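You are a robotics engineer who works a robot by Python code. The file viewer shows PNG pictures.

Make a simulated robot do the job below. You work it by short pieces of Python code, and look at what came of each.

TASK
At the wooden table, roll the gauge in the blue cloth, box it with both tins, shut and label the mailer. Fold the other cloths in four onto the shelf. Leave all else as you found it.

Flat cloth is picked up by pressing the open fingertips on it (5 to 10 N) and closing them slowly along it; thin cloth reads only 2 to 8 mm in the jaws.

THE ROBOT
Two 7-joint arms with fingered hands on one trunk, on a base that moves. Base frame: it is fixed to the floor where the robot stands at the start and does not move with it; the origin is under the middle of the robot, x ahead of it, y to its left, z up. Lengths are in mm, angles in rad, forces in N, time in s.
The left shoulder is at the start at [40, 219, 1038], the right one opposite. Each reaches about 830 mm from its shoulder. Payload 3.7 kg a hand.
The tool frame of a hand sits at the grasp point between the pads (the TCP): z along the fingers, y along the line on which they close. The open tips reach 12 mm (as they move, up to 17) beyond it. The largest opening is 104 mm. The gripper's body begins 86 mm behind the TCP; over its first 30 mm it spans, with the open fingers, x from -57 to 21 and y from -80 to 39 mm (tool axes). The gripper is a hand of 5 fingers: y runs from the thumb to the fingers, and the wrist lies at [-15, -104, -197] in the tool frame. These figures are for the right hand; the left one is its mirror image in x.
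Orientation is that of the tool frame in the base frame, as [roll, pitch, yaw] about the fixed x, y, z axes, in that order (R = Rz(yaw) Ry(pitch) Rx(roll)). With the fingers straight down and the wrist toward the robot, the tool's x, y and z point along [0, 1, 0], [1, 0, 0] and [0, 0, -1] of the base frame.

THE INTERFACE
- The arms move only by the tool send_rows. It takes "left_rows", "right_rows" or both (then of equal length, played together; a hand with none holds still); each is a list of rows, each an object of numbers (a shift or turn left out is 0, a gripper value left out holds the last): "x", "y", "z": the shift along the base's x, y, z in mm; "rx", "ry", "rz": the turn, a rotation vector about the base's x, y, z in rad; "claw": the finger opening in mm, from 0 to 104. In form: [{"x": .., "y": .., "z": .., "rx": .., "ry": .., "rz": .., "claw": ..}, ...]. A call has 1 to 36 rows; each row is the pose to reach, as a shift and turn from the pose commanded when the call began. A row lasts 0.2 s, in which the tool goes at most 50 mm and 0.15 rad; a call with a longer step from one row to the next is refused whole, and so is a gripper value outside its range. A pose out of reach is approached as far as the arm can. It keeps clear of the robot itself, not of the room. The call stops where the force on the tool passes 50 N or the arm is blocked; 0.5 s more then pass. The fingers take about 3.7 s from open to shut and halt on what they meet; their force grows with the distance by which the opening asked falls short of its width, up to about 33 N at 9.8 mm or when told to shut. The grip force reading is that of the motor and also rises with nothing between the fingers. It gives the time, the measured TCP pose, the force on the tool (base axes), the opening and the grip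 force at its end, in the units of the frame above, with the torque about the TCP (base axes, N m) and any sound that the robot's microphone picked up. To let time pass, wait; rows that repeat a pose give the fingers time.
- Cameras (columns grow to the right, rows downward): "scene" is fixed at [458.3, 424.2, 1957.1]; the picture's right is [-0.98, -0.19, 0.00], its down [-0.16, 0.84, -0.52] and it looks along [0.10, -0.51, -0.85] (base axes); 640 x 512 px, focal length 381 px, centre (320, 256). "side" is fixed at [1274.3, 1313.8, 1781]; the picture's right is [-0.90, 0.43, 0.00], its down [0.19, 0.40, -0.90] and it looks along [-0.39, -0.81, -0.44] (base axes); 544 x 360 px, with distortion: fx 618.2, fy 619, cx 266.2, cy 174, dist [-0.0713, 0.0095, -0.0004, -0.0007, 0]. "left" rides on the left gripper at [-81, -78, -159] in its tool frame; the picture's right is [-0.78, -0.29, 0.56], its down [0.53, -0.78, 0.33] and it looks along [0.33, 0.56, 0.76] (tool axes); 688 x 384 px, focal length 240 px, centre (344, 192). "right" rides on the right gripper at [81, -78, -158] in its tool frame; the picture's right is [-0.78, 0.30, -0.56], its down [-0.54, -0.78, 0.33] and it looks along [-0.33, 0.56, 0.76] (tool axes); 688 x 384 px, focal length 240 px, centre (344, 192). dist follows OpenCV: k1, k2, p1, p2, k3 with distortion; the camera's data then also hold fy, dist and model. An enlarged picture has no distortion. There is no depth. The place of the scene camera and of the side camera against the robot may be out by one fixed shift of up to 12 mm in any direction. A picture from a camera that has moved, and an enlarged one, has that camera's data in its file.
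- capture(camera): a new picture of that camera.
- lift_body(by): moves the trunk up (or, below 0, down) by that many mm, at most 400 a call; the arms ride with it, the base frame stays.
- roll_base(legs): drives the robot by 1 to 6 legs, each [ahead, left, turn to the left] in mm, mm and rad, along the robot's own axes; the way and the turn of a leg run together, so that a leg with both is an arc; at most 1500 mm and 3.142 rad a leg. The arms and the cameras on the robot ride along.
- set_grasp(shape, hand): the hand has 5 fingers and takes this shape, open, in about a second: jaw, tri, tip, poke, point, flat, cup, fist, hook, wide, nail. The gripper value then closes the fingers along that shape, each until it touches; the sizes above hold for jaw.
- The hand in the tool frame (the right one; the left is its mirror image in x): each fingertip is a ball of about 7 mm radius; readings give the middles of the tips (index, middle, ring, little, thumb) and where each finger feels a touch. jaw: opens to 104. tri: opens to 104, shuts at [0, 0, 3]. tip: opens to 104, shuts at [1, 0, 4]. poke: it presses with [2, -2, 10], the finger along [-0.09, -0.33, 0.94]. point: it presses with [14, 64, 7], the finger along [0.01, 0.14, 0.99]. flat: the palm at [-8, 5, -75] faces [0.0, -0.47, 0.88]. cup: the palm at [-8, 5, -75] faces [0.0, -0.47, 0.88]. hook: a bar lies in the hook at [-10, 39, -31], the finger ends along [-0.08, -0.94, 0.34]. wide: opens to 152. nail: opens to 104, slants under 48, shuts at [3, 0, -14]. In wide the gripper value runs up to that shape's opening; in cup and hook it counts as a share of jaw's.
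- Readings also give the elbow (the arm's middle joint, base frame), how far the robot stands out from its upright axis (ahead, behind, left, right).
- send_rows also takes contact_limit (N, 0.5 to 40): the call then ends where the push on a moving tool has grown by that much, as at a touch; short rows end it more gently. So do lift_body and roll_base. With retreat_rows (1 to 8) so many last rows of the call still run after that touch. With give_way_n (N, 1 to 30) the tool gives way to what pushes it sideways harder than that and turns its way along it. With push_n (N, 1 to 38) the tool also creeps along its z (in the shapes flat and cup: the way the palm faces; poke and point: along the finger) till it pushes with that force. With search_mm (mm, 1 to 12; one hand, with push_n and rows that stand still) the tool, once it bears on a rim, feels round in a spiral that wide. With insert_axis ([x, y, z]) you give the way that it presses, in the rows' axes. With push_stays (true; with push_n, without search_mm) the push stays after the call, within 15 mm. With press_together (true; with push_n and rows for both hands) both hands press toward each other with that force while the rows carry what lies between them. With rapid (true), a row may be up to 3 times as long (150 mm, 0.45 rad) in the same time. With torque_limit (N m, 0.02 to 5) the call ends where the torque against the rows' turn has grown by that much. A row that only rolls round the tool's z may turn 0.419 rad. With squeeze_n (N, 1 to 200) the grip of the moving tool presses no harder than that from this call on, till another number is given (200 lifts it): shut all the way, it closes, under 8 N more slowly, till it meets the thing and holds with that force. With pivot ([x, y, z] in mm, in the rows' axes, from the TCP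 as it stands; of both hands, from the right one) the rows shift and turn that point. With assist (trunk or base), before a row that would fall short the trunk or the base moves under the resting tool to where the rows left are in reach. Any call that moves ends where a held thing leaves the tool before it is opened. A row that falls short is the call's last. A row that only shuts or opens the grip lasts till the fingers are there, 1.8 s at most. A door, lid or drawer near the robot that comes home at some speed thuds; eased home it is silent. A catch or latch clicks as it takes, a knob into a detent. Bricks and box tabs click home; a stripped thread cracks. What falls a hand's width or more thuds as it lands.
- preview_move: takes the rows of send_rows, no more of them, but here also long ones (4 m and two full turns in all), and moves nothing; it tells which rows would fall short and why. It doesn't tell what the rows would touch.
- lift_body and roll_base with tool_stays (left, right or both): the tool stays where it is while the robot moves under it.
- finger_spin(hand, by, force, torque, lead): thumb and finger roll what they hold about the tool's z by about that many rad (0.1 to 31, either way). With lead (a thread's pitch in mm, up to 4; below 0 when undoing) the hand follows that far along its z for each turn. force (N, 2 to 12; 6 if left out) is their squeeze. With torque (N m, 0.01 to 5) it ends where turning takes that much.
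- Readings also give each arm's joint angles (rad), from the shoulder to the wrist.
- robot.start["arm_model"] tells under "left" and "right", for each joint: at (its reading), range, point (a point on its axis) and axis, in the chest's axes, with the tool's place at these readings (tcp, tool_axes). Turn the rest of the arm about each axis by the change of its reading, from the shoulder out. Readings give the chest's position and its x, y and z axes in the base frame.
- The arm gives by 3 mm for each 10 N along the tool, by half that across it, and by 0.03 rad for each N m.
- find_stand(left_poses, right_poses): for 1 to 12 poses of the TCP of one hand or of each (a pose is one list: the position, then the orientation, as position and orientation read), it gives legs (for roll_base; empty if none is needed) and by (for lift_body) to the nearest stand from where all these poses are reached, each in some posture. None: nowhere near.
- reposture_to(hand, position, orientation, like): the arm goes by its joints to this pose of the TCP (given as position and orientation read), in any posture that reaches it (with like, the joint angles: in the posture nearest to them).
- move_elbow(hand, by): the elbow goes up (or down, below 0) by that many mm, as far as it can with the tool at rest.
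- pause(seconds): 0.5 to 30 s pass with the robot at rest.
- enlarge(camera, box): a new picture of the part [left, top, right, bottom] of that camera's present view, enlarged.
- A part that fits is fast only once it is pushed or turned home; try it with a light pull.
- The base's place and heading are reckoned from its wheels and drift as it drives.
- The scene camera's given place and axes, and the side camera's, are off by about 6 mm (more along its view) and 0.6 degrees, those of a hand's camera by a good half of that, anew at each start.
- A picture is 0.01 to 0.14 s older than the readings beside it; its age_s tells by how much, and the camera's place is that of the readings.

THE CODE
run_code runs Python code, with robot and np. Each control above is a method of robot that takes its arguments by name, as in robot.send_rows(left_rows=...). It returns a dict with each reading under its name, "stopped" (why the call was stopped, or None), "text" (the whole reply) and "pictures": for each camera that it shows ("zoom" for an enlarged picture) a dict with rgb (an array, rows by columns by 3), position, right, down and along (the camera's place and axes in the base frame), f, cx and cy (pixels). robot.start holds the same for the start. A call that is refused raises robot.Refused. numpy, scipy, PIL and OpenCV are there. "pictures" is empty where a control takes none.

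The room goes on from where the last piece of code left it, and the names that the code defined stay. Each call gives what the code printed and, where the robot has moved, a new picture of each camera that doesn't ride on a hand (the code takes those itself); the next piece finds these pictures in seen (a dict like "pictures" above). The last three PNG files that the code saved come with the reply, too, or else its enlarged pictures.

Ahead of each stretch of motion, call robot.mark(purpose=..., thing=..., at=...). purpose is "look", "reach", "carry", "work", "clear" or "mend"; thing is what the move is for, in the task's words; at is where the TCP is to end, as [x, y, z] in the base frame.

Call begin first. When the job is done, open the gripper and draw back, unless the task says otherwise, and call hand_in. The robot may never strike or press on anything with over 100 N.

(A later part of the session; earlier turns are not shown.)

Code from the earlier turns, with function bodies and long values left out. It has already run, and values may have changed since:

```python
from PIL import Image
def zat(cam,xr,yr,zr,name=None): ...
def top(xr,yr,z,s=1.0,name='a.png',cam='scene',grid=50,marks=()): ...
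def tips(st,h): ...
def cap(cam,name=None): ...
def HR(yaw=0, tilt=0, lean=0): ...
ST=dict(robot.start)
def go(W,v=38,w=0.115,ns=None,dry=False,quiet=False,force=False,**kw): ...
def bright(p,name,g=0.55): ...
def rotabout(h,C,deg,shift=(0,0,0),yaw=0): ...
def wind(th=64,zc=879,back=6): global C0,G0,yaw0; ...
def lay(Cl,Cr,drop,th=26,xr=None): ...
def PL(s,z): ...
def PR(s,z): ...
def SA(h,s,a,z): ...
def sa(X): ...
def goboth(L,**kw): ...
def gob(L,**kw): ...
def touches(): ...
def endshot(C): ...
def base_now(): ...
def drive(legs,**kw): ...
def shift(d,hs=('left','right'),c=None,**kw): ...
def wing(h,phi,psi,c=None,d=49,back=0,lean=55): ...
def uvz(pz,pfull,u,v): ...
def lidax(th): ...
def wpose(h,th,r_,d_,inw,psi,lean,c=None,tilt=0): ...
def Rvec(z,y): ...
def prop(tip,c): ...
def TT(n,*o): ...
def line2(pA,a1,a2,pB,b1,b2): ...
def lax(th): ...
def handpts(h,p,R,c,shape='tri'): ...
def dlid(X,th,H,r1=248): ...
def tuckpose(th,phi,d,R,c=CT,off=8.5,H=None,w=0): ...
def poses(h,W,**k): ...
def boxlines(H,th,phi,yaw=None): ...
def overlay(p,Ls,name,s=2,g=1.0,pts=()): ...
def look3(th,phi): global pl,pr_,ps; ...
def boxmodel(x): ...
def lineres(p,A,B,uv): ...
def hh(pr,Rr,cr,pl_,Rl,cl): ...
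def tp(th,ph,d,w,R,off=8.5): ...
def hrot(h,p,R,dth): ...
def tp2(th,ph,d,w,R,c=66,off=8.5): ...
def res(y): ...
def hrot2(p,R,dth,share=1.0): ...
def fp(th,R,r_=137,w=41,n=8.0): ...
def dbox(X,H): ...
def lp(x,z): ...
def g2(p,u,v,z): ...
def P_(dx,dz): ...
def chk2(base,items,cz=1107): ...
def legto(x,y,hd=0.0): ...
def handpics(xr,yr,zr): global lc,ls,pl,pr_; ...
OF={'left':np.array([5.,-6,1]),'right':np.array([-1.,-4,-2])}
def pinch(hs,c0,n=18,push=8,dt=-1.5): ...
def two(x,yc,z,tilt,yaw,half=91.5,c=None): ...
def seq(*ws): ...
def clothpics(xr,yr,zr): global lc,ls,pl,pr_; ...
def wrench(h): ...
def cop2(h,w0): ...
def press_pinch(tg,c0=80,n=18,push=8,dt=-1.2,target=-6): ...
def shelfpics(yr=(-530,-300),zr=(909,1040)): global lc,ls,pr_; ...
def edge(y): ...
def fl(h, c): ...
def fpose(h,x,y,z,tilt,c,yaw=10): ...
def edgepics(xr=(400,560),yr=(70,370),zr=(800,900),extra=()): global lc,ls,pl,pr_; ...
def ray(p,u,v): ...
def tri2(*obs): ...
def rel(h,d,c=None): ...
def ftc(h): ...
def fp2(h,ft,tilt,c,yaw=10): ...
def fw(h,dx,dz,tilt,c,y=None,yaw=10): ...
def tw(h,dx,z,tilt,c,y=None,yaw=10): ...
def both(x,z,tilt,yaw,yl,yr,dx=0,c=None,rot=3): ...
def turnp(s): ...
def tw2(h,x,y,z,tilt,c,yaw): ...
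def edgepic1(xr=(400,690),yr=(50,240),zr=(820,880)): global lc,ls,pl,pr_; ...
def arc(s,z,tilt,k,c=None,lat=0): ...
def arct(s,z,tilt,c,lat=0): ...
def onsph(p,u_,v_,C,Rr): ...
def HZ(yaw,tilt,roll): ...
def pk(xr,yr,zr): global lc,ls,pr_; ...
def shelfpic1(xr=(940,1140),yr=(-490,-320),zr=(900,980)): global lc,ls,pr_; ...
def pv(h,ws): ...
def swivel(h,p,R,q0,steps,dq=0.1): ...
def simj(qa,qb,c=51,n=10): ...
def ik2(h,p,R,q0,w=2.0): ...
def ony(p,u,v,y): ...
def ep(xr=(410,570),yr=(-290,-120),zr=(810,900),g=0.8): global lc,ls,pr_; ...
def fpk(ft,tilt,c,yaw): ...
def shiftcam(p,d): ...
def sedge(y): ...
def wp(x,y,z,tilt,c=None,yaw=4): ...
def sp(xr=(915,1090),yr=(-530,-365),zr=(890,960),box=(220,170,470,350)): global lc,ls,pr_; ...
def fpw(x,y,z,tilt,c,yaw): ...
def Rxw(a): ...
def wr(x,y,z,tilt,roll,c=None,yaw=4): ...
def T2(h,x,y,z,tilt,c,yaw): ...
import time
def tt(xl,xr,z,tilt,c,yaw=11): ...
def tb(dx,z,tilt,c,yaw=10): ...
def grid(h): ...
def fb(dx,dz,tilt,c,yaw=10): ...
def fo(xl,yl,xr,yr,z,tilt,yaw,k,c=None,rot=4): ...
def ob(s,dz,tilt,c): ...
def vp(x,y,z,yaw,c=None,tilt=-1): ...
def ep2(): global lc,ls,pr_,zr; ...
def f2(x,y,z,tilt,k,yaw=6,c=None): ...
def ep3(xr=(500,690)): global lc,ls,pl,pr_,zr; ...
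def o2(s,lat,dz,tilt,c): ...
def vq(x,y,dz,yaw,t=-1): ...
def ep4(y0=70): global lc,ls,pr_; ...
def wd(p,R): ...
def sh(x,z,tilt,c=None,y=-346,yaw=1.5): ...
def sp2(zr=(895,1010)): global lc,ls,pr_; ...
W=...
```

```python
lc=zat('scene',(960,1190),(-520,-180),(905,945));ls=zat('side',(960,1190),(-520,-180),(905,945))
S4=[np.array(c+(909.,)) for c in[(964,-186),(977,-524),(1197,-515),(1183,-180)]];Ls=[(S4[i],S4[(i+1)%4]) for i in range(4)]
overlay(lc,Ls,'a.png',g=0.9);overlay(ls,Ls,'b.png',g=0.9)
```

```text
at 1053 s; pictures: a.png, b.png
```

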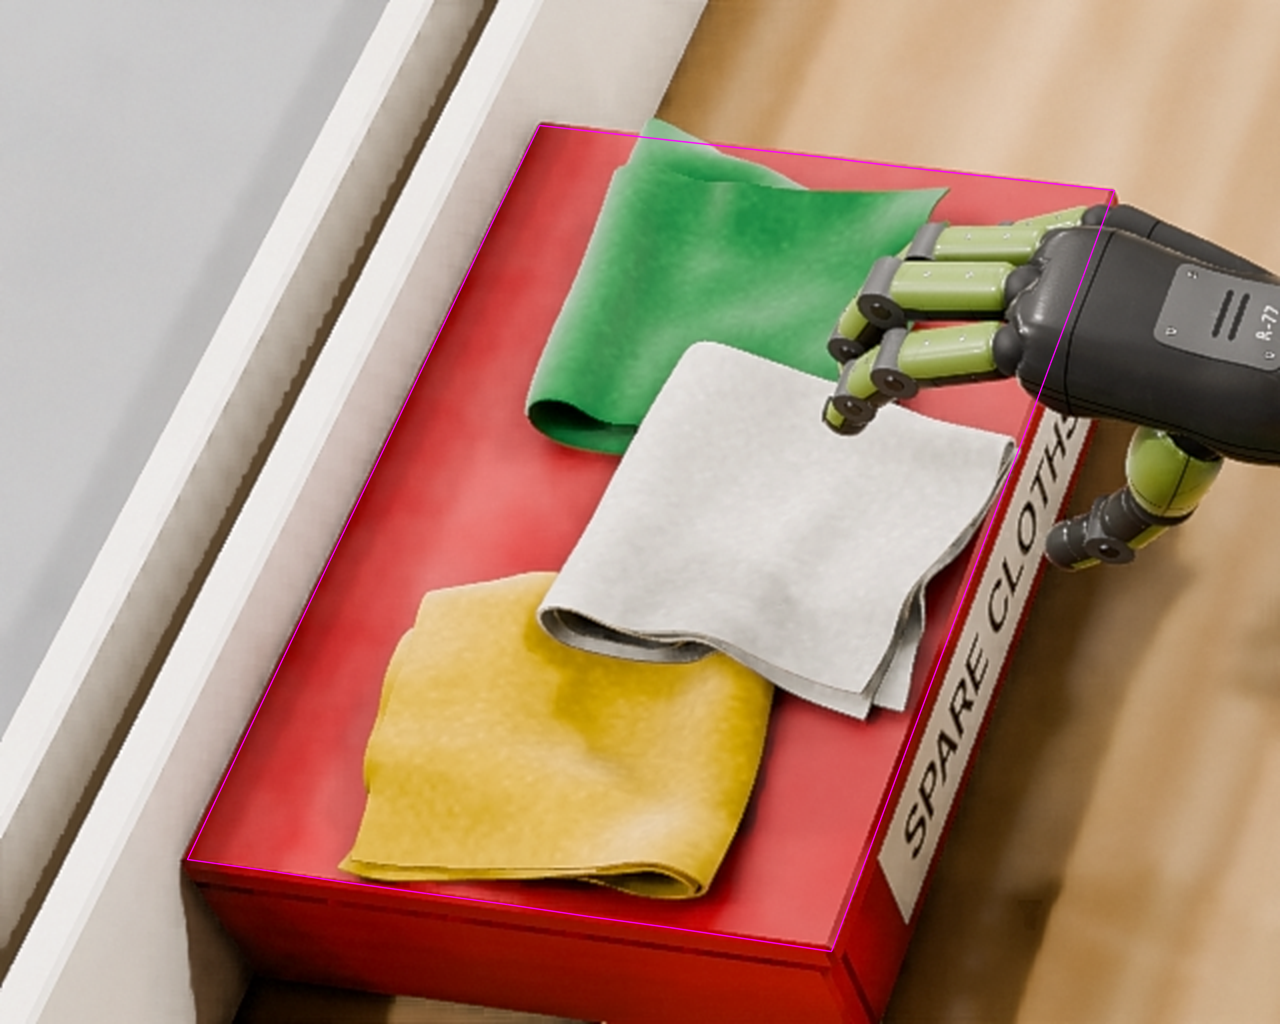

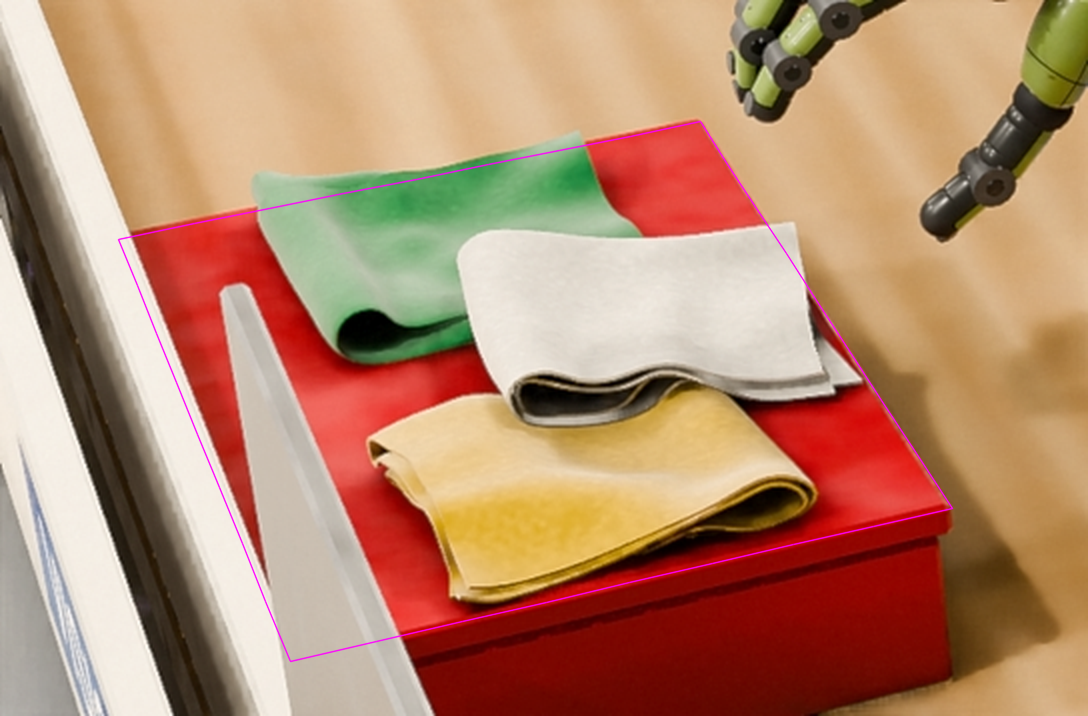

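```python
print('white near-right top',tri2((lc,1015,437),(ls,794,223)),sedge(-390))
print('white near-left bottom',tri2((lc,907,710),(ls,862,381)),sedge(-280))
print('white near-left top',tri2((lc,861,692),(ls,826,373)))
print('green far-right',tri2((lc,654,119),(ls,257,174)),'near-right',tri2((lc,949,188),(ls,579,131)))
print('yellow far-left',tri2((lc,339,869),(ls,451,599)))
```

```text
white near-right top (array([ 968.52, -393.18,  922.81]), [0.1, 0.1]) 971.8461538461538
white near-left bottom (array([ 971.16, -280.85,  912.22]), [0.3, 0.3]) 967.6153846153846
white near-left top (array([ 984.29, -279.27,  919.85]), [0.4, 0.4])
green far-right (array([1144.53, -509.75,  927.33]), [0.4, 0.4]) near-right (array([1027.17, -497.31,  927.09]), [0.1, 0.1])
yellow far-left (array([1129.59, -182.66,  916.16]), [1.4, 1.4])
at 1053 s; pictures: none, as the robot has not moved
```

```python
robot.mark(purpose="clear",thing="white cloth",at=[790,-300,1020])
W={'right':[(np.array([790,-300,1020.]),HR(4,-35),90)]}
go(W,v=28,dry=True)
r=go(W,v=28)
time.sleep(2.0)
s=cap('scene');Image.fromarray(s['rgb']).resize((1280,1024),Image.LANCZOS).save('a.png')
overlay(zat('side',(560,760),(-850,-540),(840,930)),[],'b.png',g=0.9)
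overlay(zat('scene',(960,1190),(-520,-180),(905,945)),[],'c.png',g=0.9)
```

```text
rows 7 every row is in reach
t 1055.1 stopped: None base [265.6, -115.8, 0.011] chest [267.3, -118.3, 1113.4]
  left [828.1, 137.9, 964.8] [2.789, 0.0, 1.396] F [0.0, -0.1, -0.6] w 80.6 0.1 q [ 0.82  0.93 -0.58  1.97  0.76 -1.17  0.56] elb [458.6, 349.1, 990.1]
  right [789.5, -300.4, 1019.1] [2.527, 0.002, 1.641] F [-0.1, 0.7, 0.0] w 89.9 0.1 q [ 1.78  1.04 -1.78  2.31  0.35 -1.18  1.54] elb [482.2, -601.1, 1145.9]
  | right joints allow a turn about the tool's z of: [1.571, -0.873]
  | stops so far: 1
at 1055 s; pictures: scene, side, a.png, b.png, c.png
```

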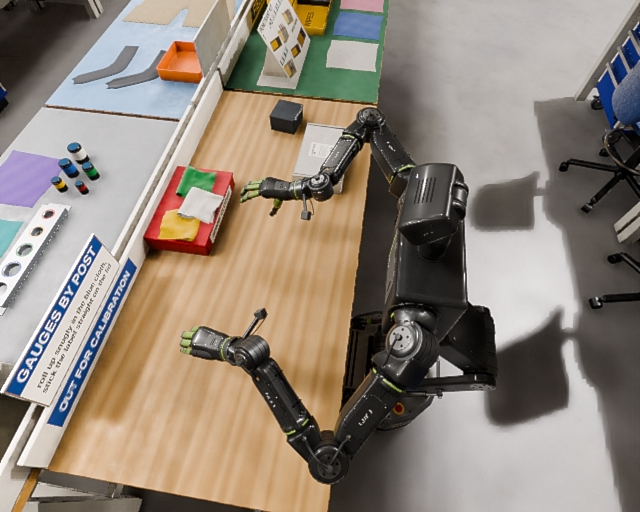

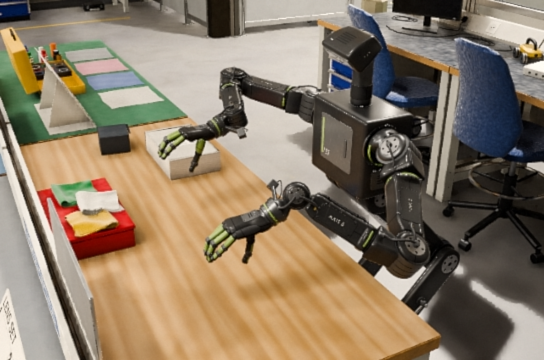

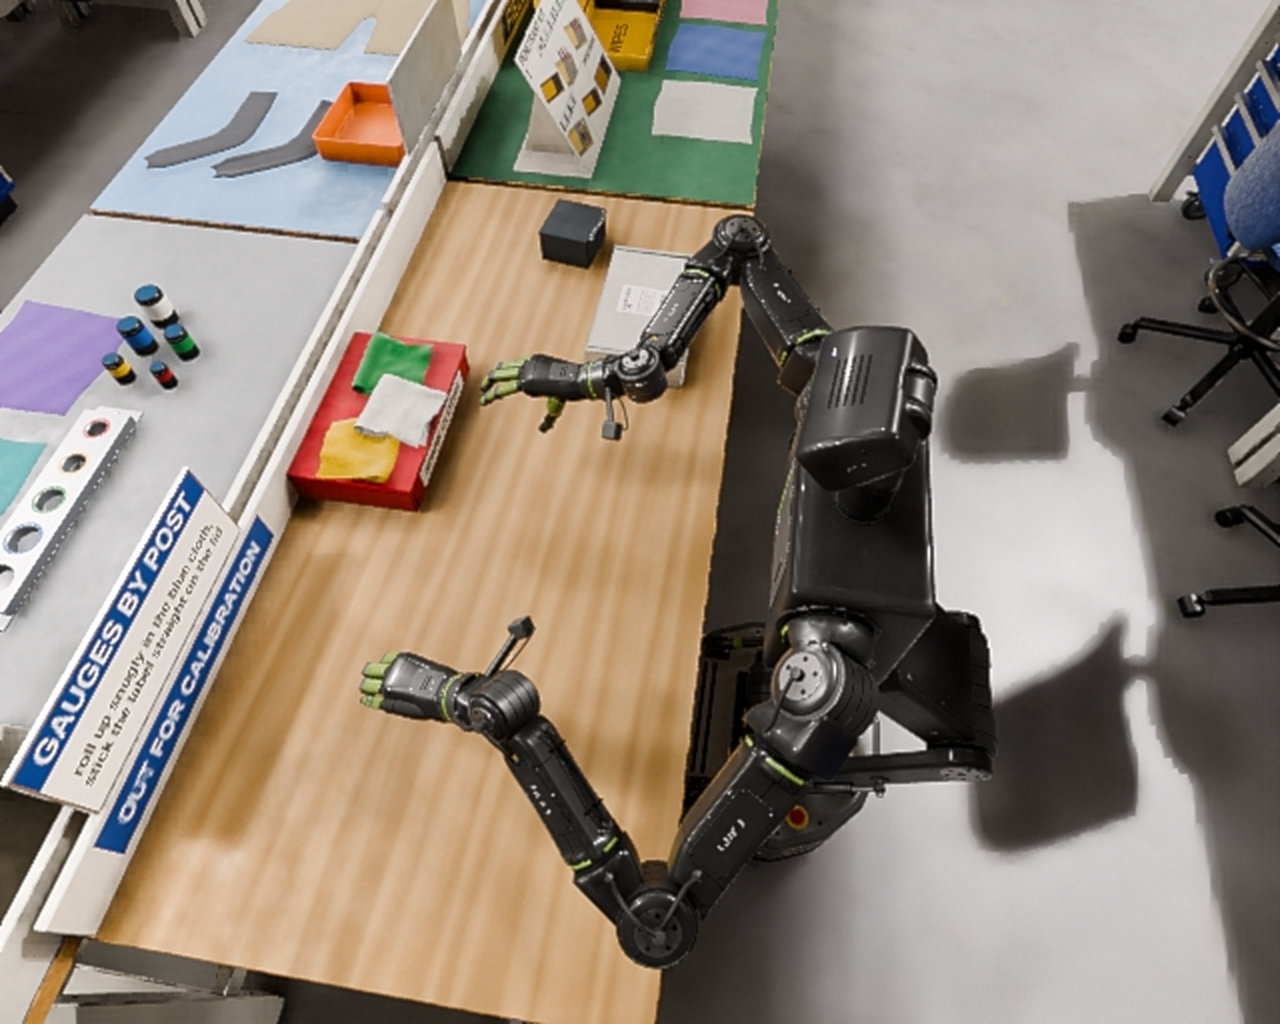

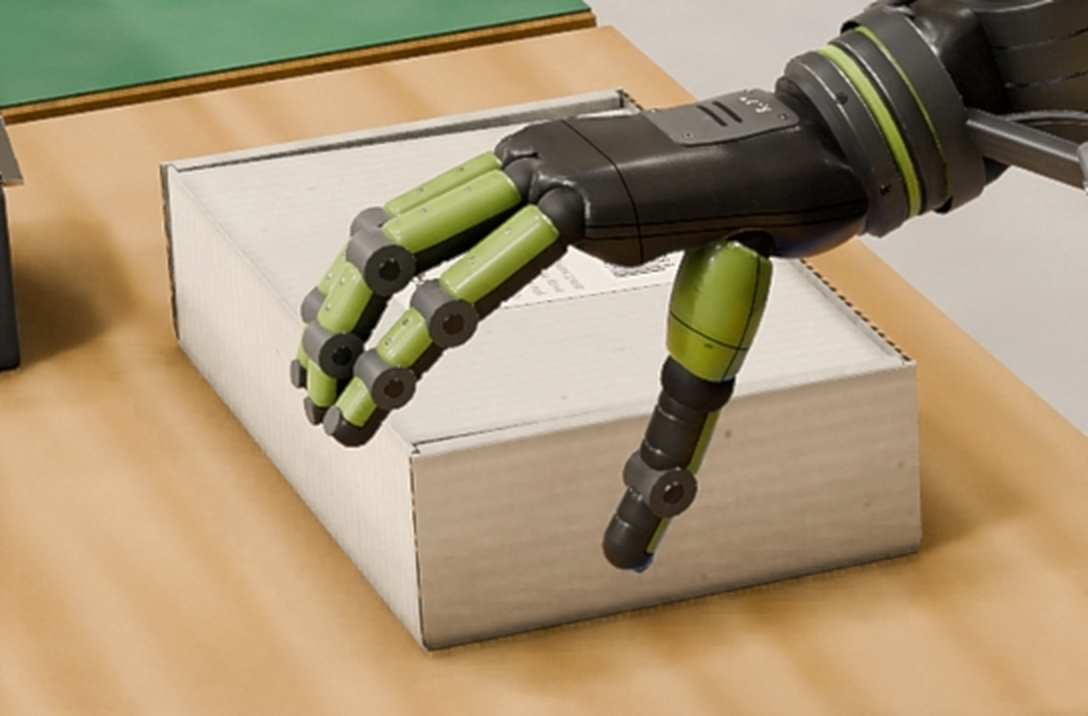

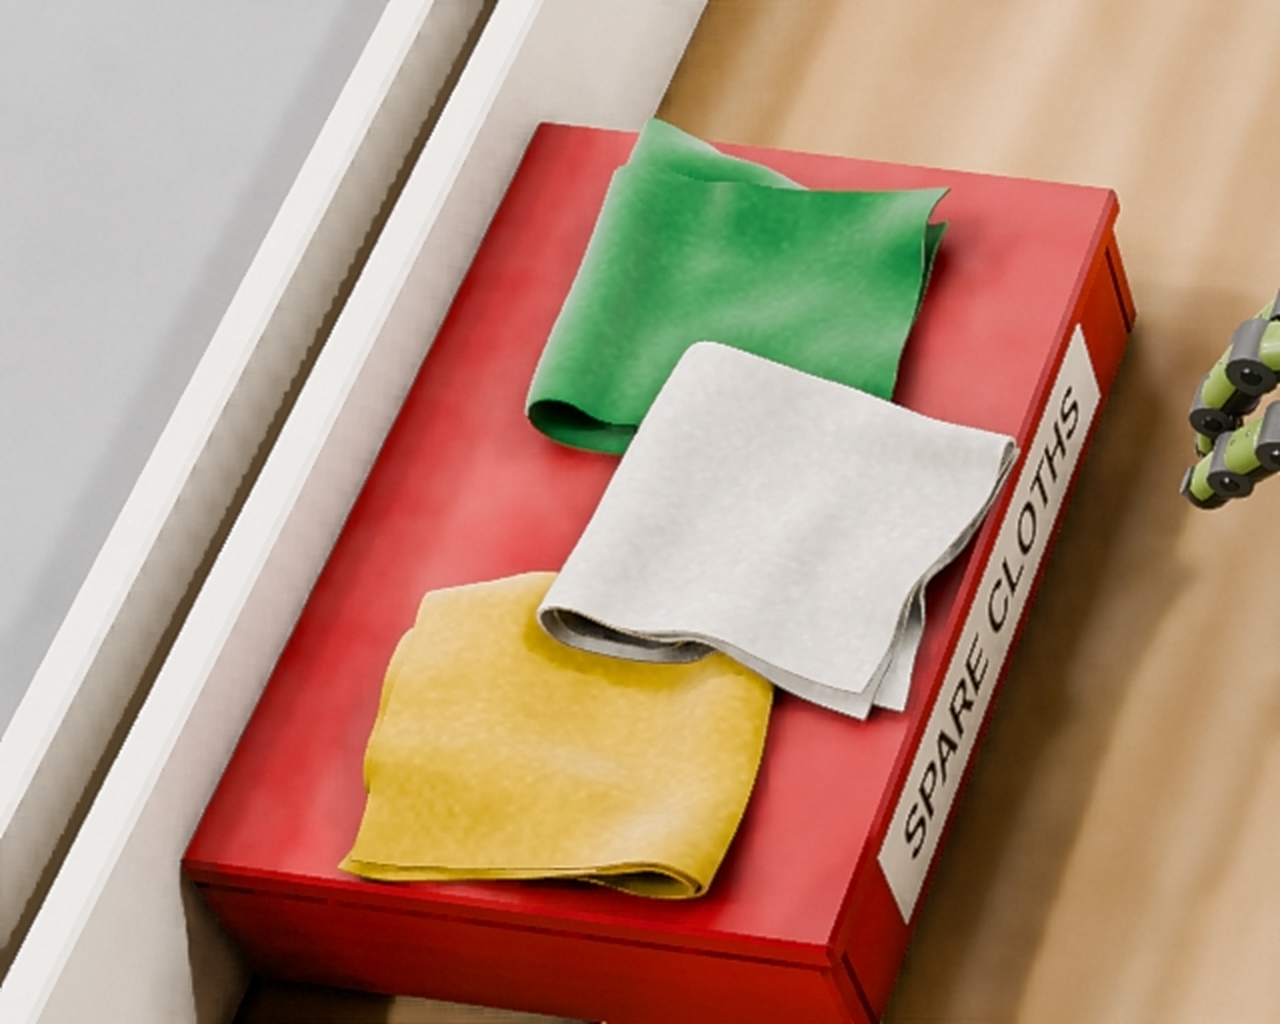

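Request:
hand_in()

```text
Handed in.
```

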